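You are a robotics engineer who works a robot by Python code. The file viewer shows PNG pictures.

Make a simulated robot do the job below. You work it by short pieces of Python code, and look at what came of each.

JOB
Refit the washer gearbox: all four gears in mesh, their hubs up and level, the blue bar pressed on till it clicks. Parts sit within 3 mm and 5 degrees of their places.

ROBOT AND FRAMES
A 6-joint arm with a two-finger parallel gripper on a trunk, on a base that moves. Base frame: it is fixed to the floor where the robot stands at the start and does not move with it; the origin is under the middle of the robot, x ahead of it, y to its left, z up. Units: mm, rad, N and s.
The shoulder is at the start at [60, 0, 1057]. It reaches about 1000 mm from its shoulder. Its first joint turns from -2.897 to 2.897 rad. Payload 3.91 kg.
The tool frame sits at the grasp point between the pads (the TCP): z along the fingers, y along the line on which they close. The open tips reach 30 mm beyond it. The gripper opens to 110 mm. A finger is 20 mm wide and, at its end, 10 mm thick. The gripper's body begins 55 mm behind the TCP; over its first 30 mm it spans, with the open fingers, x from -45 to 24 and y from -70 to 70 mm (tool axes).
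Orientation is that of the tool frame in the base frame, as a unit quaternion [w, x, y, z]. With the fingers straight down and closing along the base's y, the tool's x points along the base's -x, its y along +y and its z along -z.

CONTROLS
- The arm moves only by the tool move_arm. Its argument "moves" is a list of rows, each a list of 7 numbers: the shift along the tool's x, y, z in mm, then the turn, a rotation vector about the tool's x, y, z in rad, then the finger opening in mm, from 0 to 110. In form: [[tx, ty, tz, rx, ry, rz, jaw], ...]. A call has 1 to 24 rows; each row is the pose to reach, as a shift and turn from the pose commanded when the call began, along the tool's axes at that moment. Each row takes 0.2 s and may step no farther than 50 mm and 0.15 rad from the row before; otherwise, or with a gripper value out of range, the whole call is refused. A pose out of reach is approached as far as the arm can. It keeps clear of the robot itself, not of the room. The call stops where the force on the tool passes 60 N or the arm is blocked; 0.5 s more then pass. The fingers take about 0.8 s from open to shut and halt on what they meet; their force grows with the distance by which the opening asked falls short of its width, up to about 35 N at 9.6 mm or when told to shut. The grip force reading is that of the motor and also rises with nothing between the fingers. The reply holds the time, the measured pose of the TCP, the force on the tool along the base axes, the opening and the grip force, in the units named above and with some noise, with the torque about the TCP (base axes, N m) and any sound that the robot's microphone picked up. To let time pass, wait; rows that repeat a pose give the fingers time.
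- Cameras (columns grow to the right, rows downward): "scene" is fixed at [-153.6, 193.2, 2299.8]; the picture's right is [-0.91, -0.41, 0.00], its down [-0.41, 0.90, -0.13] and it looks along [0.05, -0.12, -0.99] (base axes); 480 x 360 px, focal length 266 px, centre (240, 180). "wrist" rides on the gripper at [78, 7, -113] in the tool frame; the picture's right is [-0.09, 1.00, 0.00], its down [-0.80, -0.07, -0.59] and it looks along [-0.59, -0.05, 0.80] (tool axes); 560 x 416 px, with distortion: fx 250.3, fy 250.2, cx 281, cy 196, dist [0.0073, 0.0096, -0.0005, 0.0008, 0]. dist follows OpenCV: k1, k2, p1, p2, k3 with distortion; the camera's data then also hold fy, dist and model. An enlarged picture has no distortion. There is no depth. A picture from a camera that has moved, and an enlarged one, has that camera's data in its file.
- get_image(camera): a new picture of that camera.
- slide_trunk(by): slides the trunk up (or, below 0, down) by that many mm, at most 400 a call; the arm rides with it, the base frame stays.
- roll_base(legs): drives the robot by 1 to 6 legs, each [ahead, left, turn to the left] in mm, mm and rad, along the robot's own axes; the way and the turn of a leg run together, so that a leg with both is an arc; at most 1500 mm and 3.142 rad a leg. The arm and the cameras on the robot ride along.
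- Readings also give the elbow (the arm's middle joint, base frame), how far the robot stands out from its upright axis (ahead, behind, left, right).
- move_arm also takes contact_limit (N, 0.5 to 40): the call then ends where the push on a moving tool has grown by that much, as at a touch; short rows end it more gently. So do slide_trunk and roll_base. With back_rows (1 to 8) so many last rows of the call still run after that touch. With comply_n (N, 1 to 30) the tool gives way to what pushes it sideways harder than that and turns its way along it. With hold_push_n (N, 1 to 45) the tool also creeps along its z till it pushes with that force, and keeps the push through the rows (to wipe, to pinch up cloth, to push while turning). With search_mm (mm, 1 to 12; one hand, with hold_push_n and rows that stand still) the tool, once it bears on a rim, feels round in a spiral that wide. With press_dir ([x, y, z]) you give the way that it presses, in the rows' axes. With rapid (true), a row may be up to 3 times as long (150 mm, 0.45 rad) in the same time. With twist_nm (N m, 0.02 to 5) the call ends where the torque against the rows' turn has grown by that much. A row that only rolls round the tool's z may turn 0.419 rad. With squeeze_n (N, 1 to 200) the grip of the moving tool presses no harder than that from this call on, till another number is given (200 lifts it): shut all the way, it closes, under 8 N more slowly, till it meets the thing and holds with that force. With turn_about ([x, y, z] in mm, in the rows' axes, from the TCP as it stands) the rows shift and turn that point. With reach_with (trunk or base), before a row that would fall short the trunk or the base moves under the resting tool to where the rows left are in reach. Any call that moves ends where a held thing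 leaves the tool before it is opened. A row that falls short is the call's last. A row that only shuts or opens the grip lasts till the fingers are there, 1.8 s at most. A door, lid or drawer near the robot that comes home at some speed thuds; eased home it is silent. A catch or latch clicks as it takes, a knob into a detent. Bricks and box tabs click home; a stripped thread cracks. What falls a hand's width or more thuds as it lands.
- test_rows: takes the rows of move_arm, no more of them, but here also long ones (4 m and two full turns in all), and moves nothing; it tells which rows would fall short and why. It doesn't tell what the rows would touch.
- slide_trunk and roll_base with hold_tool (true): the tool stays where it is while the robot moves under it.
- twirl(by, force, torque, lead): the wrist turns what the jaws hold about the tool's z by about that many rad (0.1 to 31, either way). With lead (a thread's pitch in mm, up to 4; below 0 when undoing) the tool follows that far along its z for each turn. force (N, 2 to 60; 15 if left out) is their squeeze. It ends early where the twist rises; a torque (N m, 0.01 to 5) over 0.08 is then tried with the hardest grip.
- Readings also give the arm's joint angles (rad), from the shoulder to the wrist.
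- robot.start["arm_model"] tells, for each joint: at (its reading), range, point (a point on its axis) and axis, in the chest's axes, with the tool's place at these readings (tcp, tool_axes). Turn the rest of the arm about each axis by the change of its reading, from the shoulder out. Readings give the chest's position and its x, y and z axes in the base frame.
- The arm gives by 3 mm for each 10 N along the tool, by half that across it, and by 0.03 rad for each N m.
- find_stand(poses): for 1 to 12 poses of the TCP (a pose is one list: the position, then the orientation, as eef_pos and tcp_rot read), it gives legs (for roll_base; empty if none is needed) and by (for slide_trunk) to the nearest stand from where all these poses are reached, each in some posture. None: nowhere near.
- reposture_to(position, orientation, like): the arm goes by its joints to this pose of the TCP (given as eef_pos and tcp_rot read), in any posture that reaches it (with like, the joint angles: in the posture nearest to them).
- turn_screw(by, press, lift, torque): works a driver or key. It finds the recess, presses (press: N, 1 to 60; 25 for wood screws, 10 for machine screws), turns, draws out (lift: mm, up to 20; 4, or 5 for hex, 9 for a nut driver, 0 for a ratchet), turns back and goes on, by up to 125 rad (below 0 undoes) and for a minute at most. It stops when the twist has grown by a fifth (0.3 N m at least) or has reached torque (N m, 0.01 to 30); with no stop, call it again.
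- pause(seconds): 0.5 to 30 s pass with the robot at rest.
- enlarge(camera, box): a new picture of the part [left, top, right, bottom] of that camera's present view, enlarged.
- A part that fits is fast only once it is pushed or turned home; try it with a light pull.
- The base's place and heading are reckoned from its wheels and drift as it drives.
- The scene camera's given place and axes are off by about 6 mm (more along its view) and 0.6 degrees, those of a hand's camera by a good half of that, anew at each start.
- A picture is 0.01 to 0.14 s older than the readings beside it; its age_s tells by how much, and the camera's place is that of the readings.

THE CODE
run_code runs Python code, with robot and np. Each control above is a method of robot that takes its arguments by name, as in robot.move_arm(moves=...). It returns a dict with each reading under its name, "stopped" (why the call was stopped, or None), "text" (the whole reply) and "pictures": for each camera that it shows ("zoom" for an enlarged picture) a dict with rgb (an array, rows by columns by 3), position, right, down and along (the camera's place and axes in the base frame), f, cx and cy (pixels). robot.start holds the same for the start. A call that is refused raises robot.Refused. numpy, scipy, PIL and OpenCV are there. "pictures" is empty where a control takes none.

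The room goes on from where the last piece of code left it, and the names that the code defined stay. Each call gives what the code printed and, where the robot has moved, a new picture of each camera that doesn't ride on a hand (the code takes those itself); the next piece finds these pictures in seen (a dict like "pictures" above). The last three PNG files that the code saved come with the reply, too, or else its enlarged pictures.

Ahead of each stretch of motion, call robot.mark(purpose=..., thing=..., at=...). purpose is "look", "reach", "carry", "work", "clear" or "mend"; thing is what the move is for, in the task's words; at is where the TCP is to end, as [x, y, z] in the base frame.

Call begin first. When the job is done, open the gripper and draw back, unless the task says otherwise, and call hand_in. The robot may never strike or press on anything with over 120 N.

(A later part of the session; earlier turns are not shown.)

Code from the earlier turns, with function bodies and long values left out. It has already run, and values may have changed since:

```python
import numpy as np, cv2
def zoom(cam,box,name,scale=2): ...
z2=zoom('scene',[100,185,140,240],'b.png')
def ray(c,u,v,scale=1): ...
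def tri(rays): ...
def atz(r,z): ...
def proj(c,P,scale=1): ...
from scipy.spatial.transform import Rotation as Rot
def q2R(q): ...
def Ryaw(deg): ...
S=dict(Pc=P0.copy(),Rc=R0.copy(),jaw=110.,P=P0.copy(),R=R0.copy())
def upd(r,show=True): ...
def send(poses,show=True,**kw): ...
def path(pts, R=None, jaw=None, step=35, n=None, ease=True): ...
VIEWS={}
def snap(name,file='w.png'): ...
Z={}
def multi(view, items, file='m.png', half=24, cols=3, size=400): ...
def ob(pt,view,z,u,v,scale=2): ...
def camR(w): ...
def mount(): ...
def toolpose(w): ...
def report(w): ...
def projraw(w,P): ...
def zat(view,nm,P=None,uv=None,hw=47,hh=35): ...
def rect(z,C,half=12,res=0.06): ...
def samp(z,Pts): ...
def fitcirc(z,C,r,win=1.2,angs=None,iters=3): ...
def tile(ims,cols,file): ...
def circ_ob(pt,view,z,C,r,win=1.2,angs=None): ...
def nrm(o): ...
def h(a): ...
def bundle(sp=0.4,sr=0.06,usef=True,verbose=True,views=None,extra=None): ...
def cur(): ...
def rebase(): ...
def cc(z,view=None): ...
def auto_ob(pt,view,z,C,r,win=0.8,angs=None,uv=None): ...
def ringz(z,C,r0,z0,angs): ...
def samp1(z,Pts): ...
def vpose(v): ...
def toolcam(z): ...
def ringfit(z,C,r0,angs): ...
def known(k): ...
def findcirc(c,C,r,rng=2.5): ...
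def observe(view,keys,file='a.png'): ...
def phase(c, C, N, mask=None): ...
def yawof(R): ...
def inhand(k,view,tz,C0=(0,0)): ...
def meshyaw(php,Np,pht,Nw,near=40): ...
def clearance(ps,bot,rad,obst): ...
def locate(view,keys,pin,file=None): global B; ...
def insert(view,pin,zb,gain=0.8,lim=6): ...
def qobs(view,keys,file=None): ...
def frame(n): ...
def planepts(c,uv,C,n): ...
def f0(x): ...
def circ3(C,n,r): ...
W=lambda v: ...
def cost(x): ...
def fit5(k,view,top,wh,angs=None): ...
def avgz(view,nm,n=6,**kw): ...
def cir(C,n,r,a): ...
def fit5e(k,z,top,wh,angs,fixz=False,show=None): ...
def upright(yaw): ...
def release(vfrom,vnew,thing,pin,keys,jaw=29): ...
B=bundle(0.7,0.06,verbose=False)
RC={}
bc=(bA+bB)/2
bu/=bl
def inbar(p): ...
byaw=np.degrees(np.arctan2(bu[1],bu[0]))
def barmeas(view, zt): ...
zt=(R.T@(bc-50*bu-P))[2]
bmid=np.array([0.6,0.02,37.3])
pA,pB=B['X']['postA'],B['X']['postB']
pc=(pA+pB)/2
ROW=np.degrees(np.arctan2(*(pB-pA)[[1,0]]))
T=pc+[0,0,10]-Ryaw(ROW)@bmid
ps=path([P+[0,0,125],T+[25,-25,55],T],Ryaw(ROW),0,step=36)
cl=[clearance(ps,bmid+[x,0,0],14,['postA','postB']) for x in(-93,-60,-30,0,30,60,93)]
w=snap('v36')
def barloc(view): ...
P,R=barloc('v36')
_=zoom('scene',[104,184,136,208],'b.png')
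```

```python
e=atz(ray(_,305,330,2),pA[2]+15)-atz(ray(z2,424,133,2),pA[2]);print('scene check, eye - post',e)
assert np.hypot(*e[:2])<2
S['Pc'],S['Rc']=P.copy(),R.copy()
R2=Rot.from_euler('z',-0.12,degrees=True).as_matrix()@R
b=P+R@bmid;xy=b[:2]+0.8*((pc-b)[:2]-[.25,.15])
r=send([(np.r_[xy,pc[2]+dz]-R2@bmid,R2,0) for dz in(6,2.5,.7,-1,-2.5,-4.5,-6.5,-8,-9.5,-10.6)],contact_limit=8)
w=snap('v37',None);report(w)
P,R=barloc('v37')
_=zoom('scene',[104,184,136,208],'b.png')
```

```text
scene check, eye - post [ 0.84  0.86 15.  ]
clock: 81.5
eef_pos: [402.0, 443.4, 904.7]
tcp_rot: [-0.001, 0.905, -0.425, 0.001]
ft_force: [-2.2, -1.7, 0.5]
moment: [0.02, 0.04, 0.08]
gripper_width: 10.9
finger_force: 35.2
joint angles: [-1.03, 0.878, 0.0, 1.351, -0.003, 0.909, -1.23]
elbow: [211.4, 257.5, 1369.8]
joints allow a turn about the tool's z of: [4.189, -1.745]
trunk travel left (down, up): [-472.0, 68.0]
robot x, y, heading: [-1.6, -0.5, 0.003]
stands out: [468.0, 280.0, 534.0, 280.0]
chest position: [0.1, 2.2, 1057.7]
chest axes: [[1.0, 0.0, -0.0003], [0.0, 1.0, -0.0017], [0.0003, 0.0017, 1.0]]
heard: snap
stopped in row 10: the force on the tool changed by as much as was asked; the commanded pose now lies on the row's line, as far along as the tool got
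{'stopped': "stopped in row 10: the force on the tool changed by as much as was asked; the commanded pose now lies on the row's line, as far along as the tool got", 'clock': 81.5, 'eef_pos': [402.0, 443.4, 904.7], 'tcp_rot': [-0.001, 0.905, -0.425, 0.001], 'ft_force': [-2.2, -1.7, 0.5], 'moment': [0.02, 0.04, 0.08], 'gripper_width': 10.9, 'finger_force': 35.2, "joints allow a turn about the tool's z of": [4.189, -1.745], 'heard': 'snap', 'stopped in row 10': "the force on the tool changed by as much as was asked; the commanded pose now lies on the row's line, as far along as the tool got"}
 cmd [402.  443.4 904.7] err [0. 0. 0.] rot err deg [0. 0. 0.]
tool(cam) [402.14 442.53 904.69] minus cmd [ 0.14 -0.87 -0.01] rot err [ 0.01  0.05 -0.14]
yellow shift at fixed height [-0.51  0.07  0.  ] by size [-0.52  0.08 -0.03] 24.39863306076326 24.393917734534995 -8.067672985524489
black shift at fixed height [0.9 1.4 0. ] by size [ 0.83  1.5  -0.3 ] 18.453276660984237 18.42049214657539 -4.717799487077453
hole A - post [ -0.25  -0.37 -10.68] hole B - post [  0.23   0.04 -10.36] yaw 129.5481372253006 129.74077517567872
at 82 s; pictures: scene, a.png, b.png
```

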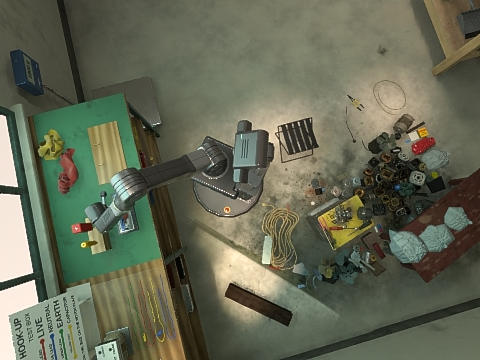

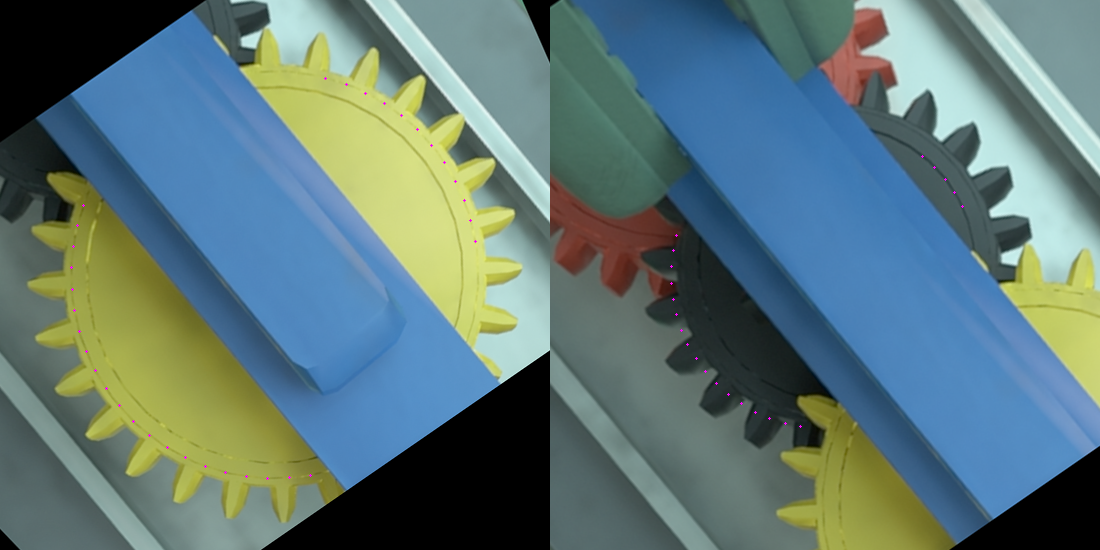

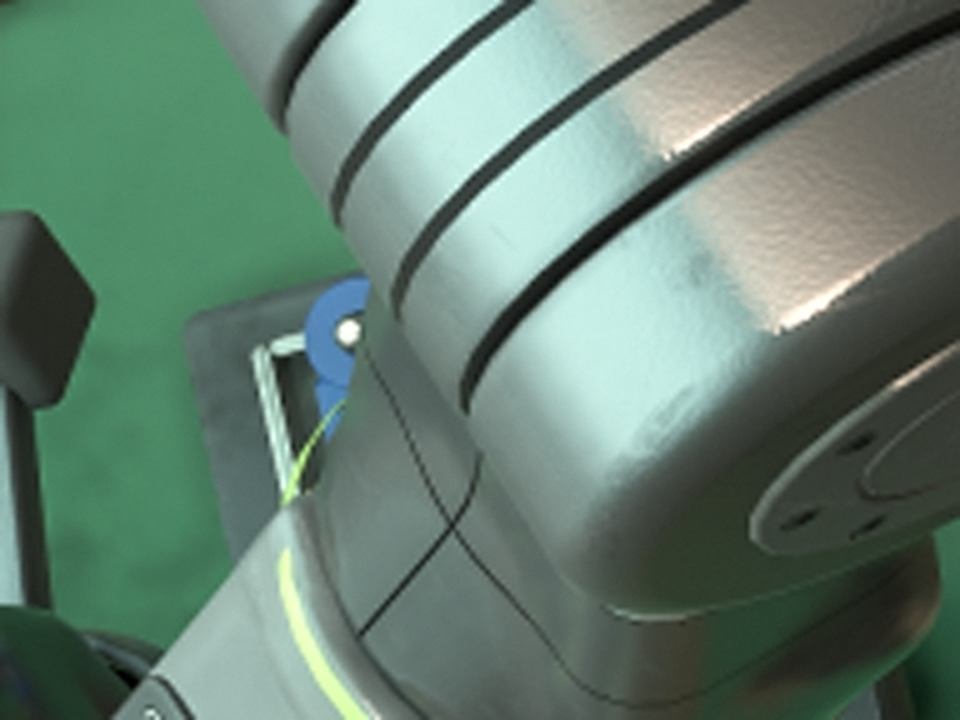

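```python
robot.mark(purpose='work',thing='blue bar',at=[float(v) for v in P])
S['Pc'],S['Rc']=P.copy(),R.copy();P37=P.copy()
r=send([(P+[0,0,dz],R,0) for dz in(-1.5,-3,-4.3,-5.5)],contact_limit=22)
w=snap('v38',None);report(w)
P,R=barloc('v38')
```

```text
{'stopped': None, 'clock': 82.5, 'eef_pos': [402.0, 443.4, 904.7], 'tcp_rot': [-0.002, 0.905, -0.425, 0.002], 'ft_force': [-3.5, -1.4, 13.0], 'moment': [-0.04, 0.12, 0.1], 'gripper_width': 10.9, 'finger_force': 35.1, "joints allow a turn about the tool's z of": [4.189, -1.745]}
 cmd [401.62 442.6  899.18] err [0.38 0.8  5.52] rot err deg [ 0.05 -0.2   0.14]
tool(cam) [402.1  442.43 904.67] minus cmd [ 0.47 -0.17  5.5 ] rot err [ 0.   -0.03 -0.01]
yellow shift at fixed height [-0.46  0.16  0.  ] by size [-0.46  0.15  0.05] 24.38633946012193 24.393917734534995 -8.479281337321975
black shift at fixed height [0.9 1.5 0. ] by size [ 0.87  1.55 -0.17] 18.43909638916341 18.42049214657539 -4.7186146944072735
hole A - post [ -0.22  -0.4  -10.63] hole B - post [  0.27   0.03 -10.36] yaw 129.53978502309272 129.74077517567872
at 83 s; pictures: scene, a.png
```

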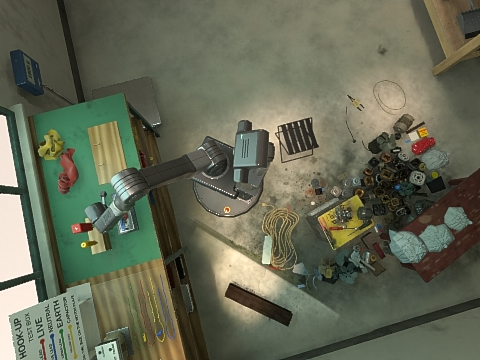

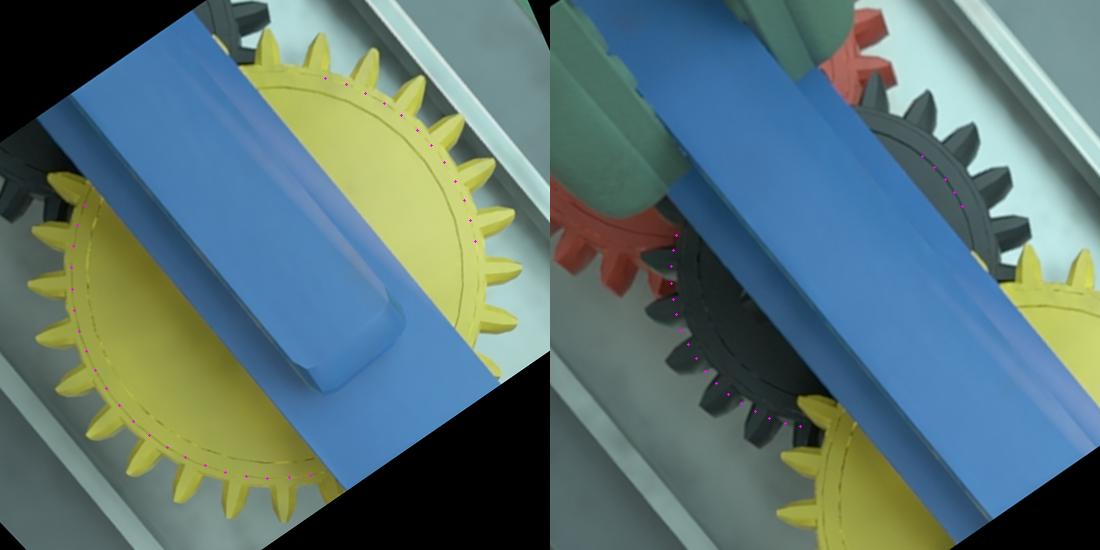

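```python
P=S['Pc'].copy()
r=send([(P+[0,0,dz],S['Rc'],0) for dz in(3,5.3,6.5,7.3)])
w=snap('v39',None);report(w)
P,R=barloc('v39')
```

```text
{'stopped': None, 'clock': 83.5, 'eef_pos': [402.0, 443.4, 904.7], 'tcp_rot': [-0.001, 0.905, -0.425, 0.002], 'ft_force': [-2.0, -3.4, -1.5], 'moment': [0.07, 0.0, 0.14], 'gripper_width': 10.9, 'finger_force': 34.7, "joints allow a turn about the tool's z of": [4.189, -1.745]}
 cmd [401.62 442.6  906.48] err [ 0.38  0.8  -1.78] rot err deg [-0.06 -0.15  0.14]
tool(cam) [402.09 442.5  904.74] minus cmd [ 0.47 -0.1  -1.74] rot err [-0.07  0.02 -0.  ]
yellow shift at fixed height [-0.43  0.11  0.  ] by size [-0.43  0.11  0.01] 24.393109359875318 24.393917734534995 -8.81377222619908
black shift at fixed height [0.93 1.44 0.  ] by size [0.93 1.43 0.02] 18.418334532587636 18.42049214657539 -4.525395884360409
hole A - post [ -0.22  -0.41 -10.56] hole B - post [  0.26   0.01 -10.35] yaw 129.54612256717346 129.74077517567872
at 84 s; pictures: scene, a.png
```

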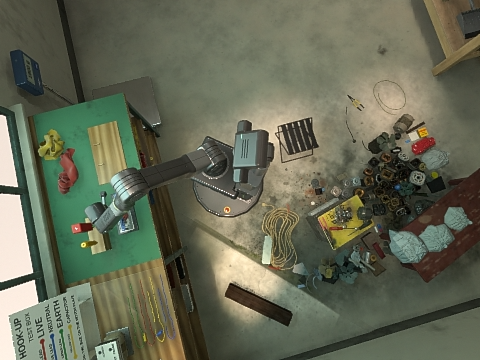

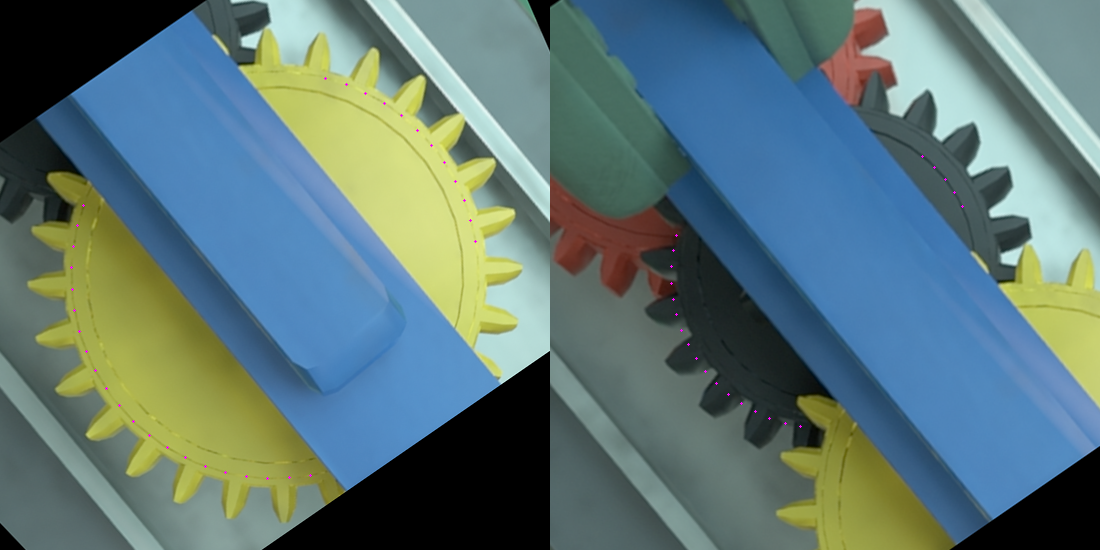

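```python
P=S['Pc'].copy()
r=send([(P+[0,0,dz],S['Rc'],0) for dz in(.8,1.4)])
w=snap('v40',None);report(w)
P,R=barloc('v40')
```

```text
{'stopped': None, 'clock': 84.1, 'eef_pos': [402.1, 443.4, 904.7], 'tcp_rot': [0.0, 0.905, -0.425, 0.001], 'ft_force': [-5.0, -4.6, -3.9], 'moment': [0.05, 0.01, 0.13], 'gripper_width': 10.9, 'finger_force': 35.0, "joints allow a turn about the tool's z of": [4.189, -1.745]}
 cmd [401.62 442.6  907.88] err [ 0.48  0.8  -3.18] rot err deg [-0.11 -0.    0.14]
tool(cam) [402.1  442.54 904.74] minus cmd [ 0.48 -0.06 -3.14] rot err [-0.1   0.07 -0.  ]
yellow shift at fixed height [-0.39  0.1   0.  ] by size [-0.39  0.09  0.01] 24.391980087767532 24.393917734534995 -8.753587020764261
black shift at fixed height [1.06 1.32 0.  ] by size [ 1.05  1.33 -0.03] 18.42364909029686 18.42049214657539 -4.621132867924399
hole A - post [ -0.21  -0.41 -10.56] hole B - post [  0.27   0.01 -10.33] yaw 129.5463737417447 129.74077517567872
at 84 s; pictures: scene, a.png
```

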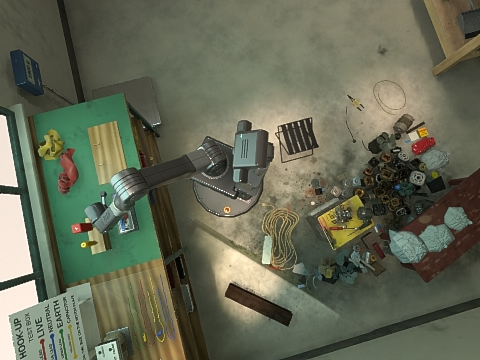

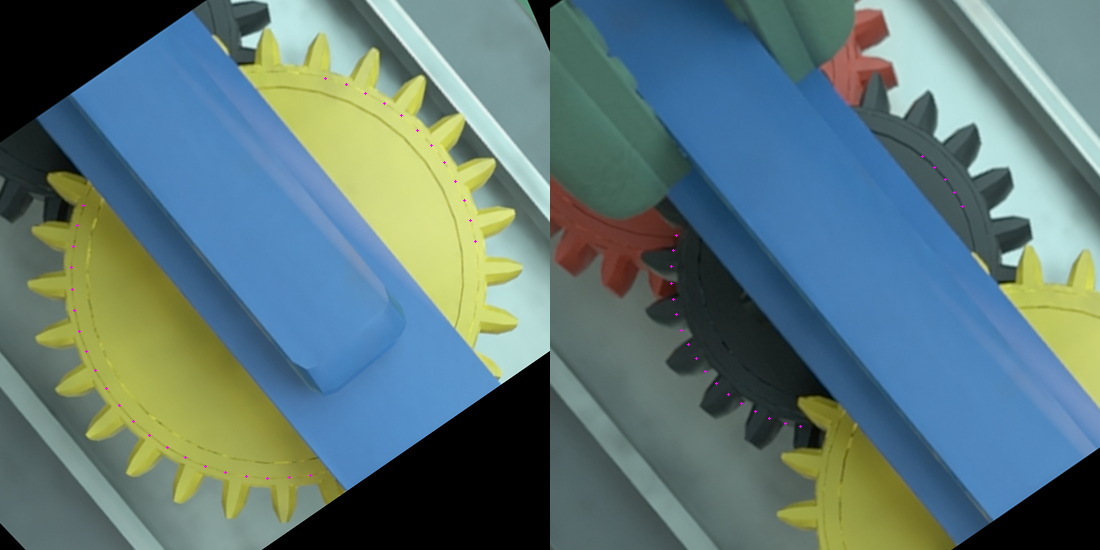

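```python
P=S['Pc'].copy();u=(pB-pA)/np.linalg.norm(pB-pA)
T=P-55*u+[0,0,125]
robot.mark(purpose='clear',thing='blue bar',at=[float(v) for v in T])
S['jaw']=36
ps=[(P,S['Rc'],36)]+path([P+[0,0,70],T],None,60,step=30)
r=send(ps)
w=snap('v41');report(w)
qobs('v41',['postA','postB'])
B=bundle(0.7,0.06,verbose=False);print(B['dv']['v41'])
zat('v41','all',pc-[0,0,20],hw=120,hh=89)
tile([Z['v41',k]['rgb'] for k in('postA','postB','all')],3,'a.png')
_=zoom('scene',[100,185,140,240],'b.png')
```

```text
{'stopped': None, 'clock': 87.4, 'eef_pos': [435.4, 399.8, 1033.0], 'tcp_rot': [-0.003, 0.906, -0.424, 0.003], 'ft_force': [0.1, -1.0, -0.2], 'moment': [-0.02, 0.01, -0.01], 'gripper_width': 60.9, 'finger_force': 0.0, "joints allow a turn about the tool's z of": [4.189, -1.571]}
 cmd [ 436.78  400.31 1032.99] err [-1.38 -0.51  0.01] rot err deg [ 0.1  -0.35  0.29]
tool(cam) [ 435.29  399.46 1033.03] minus cmd [-1.49 -0.85  0.04] rot err [ 0.12 -0.26  0.13]
v41 postA r 2.00 e 0.012 | postB r 2.00 e 0.041
[ 0.02  0.12  0.23  0.01  0.   -0.02]
at 87 s; pictures: scene, w.png, a.png, b.png
```

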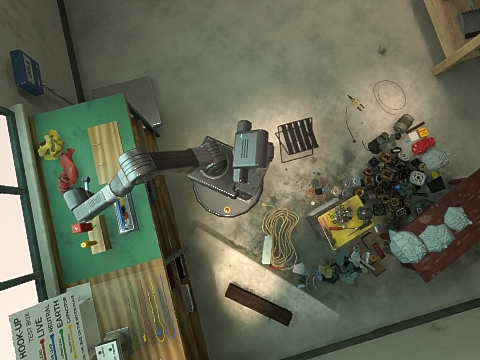

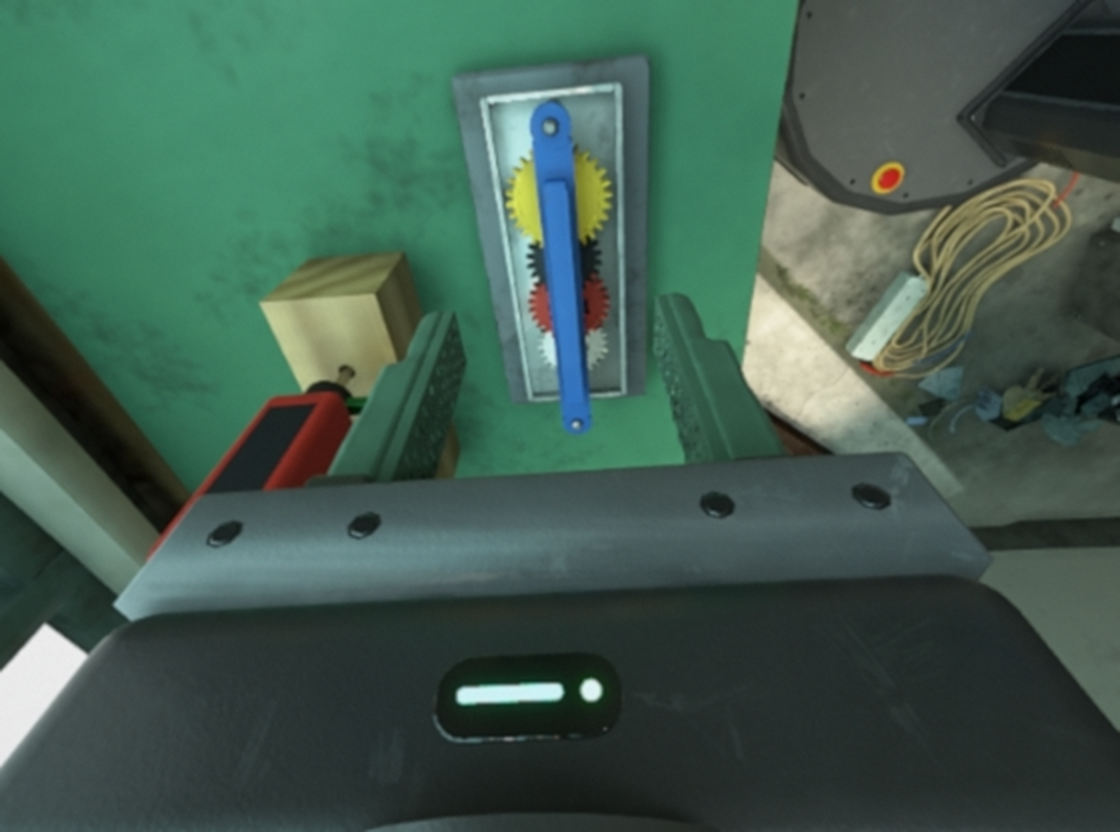

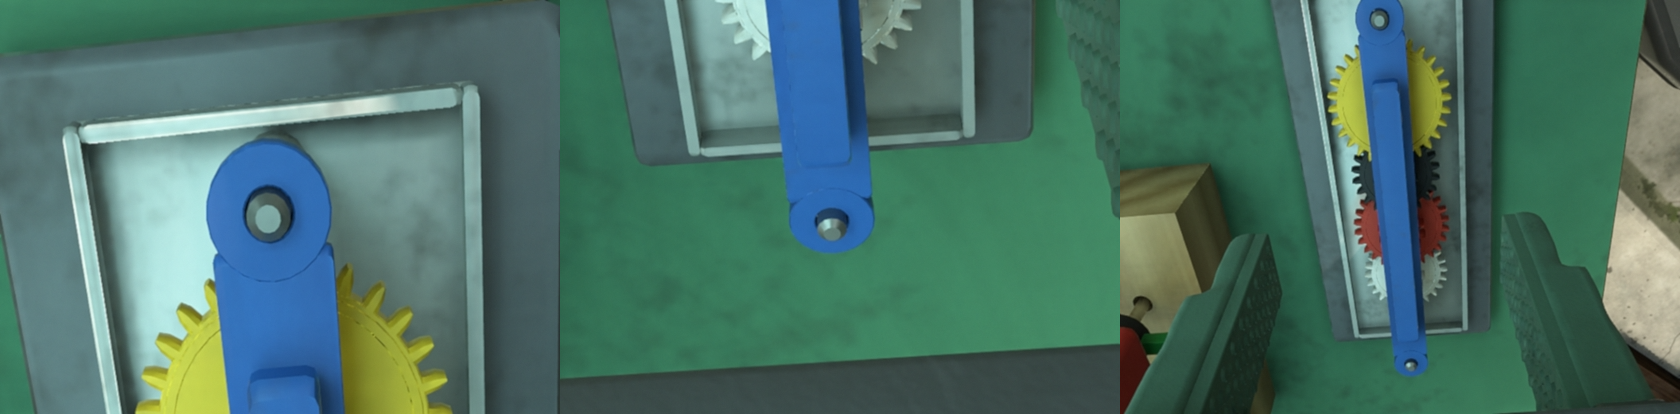

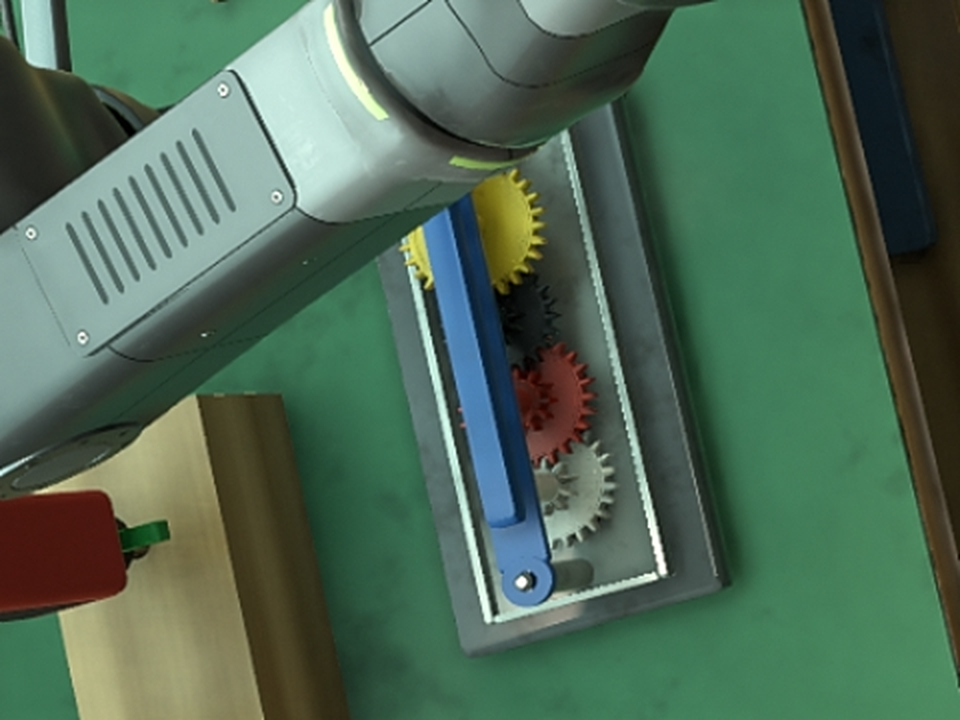

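Request:
hand_in()

```text
Handed in.
```

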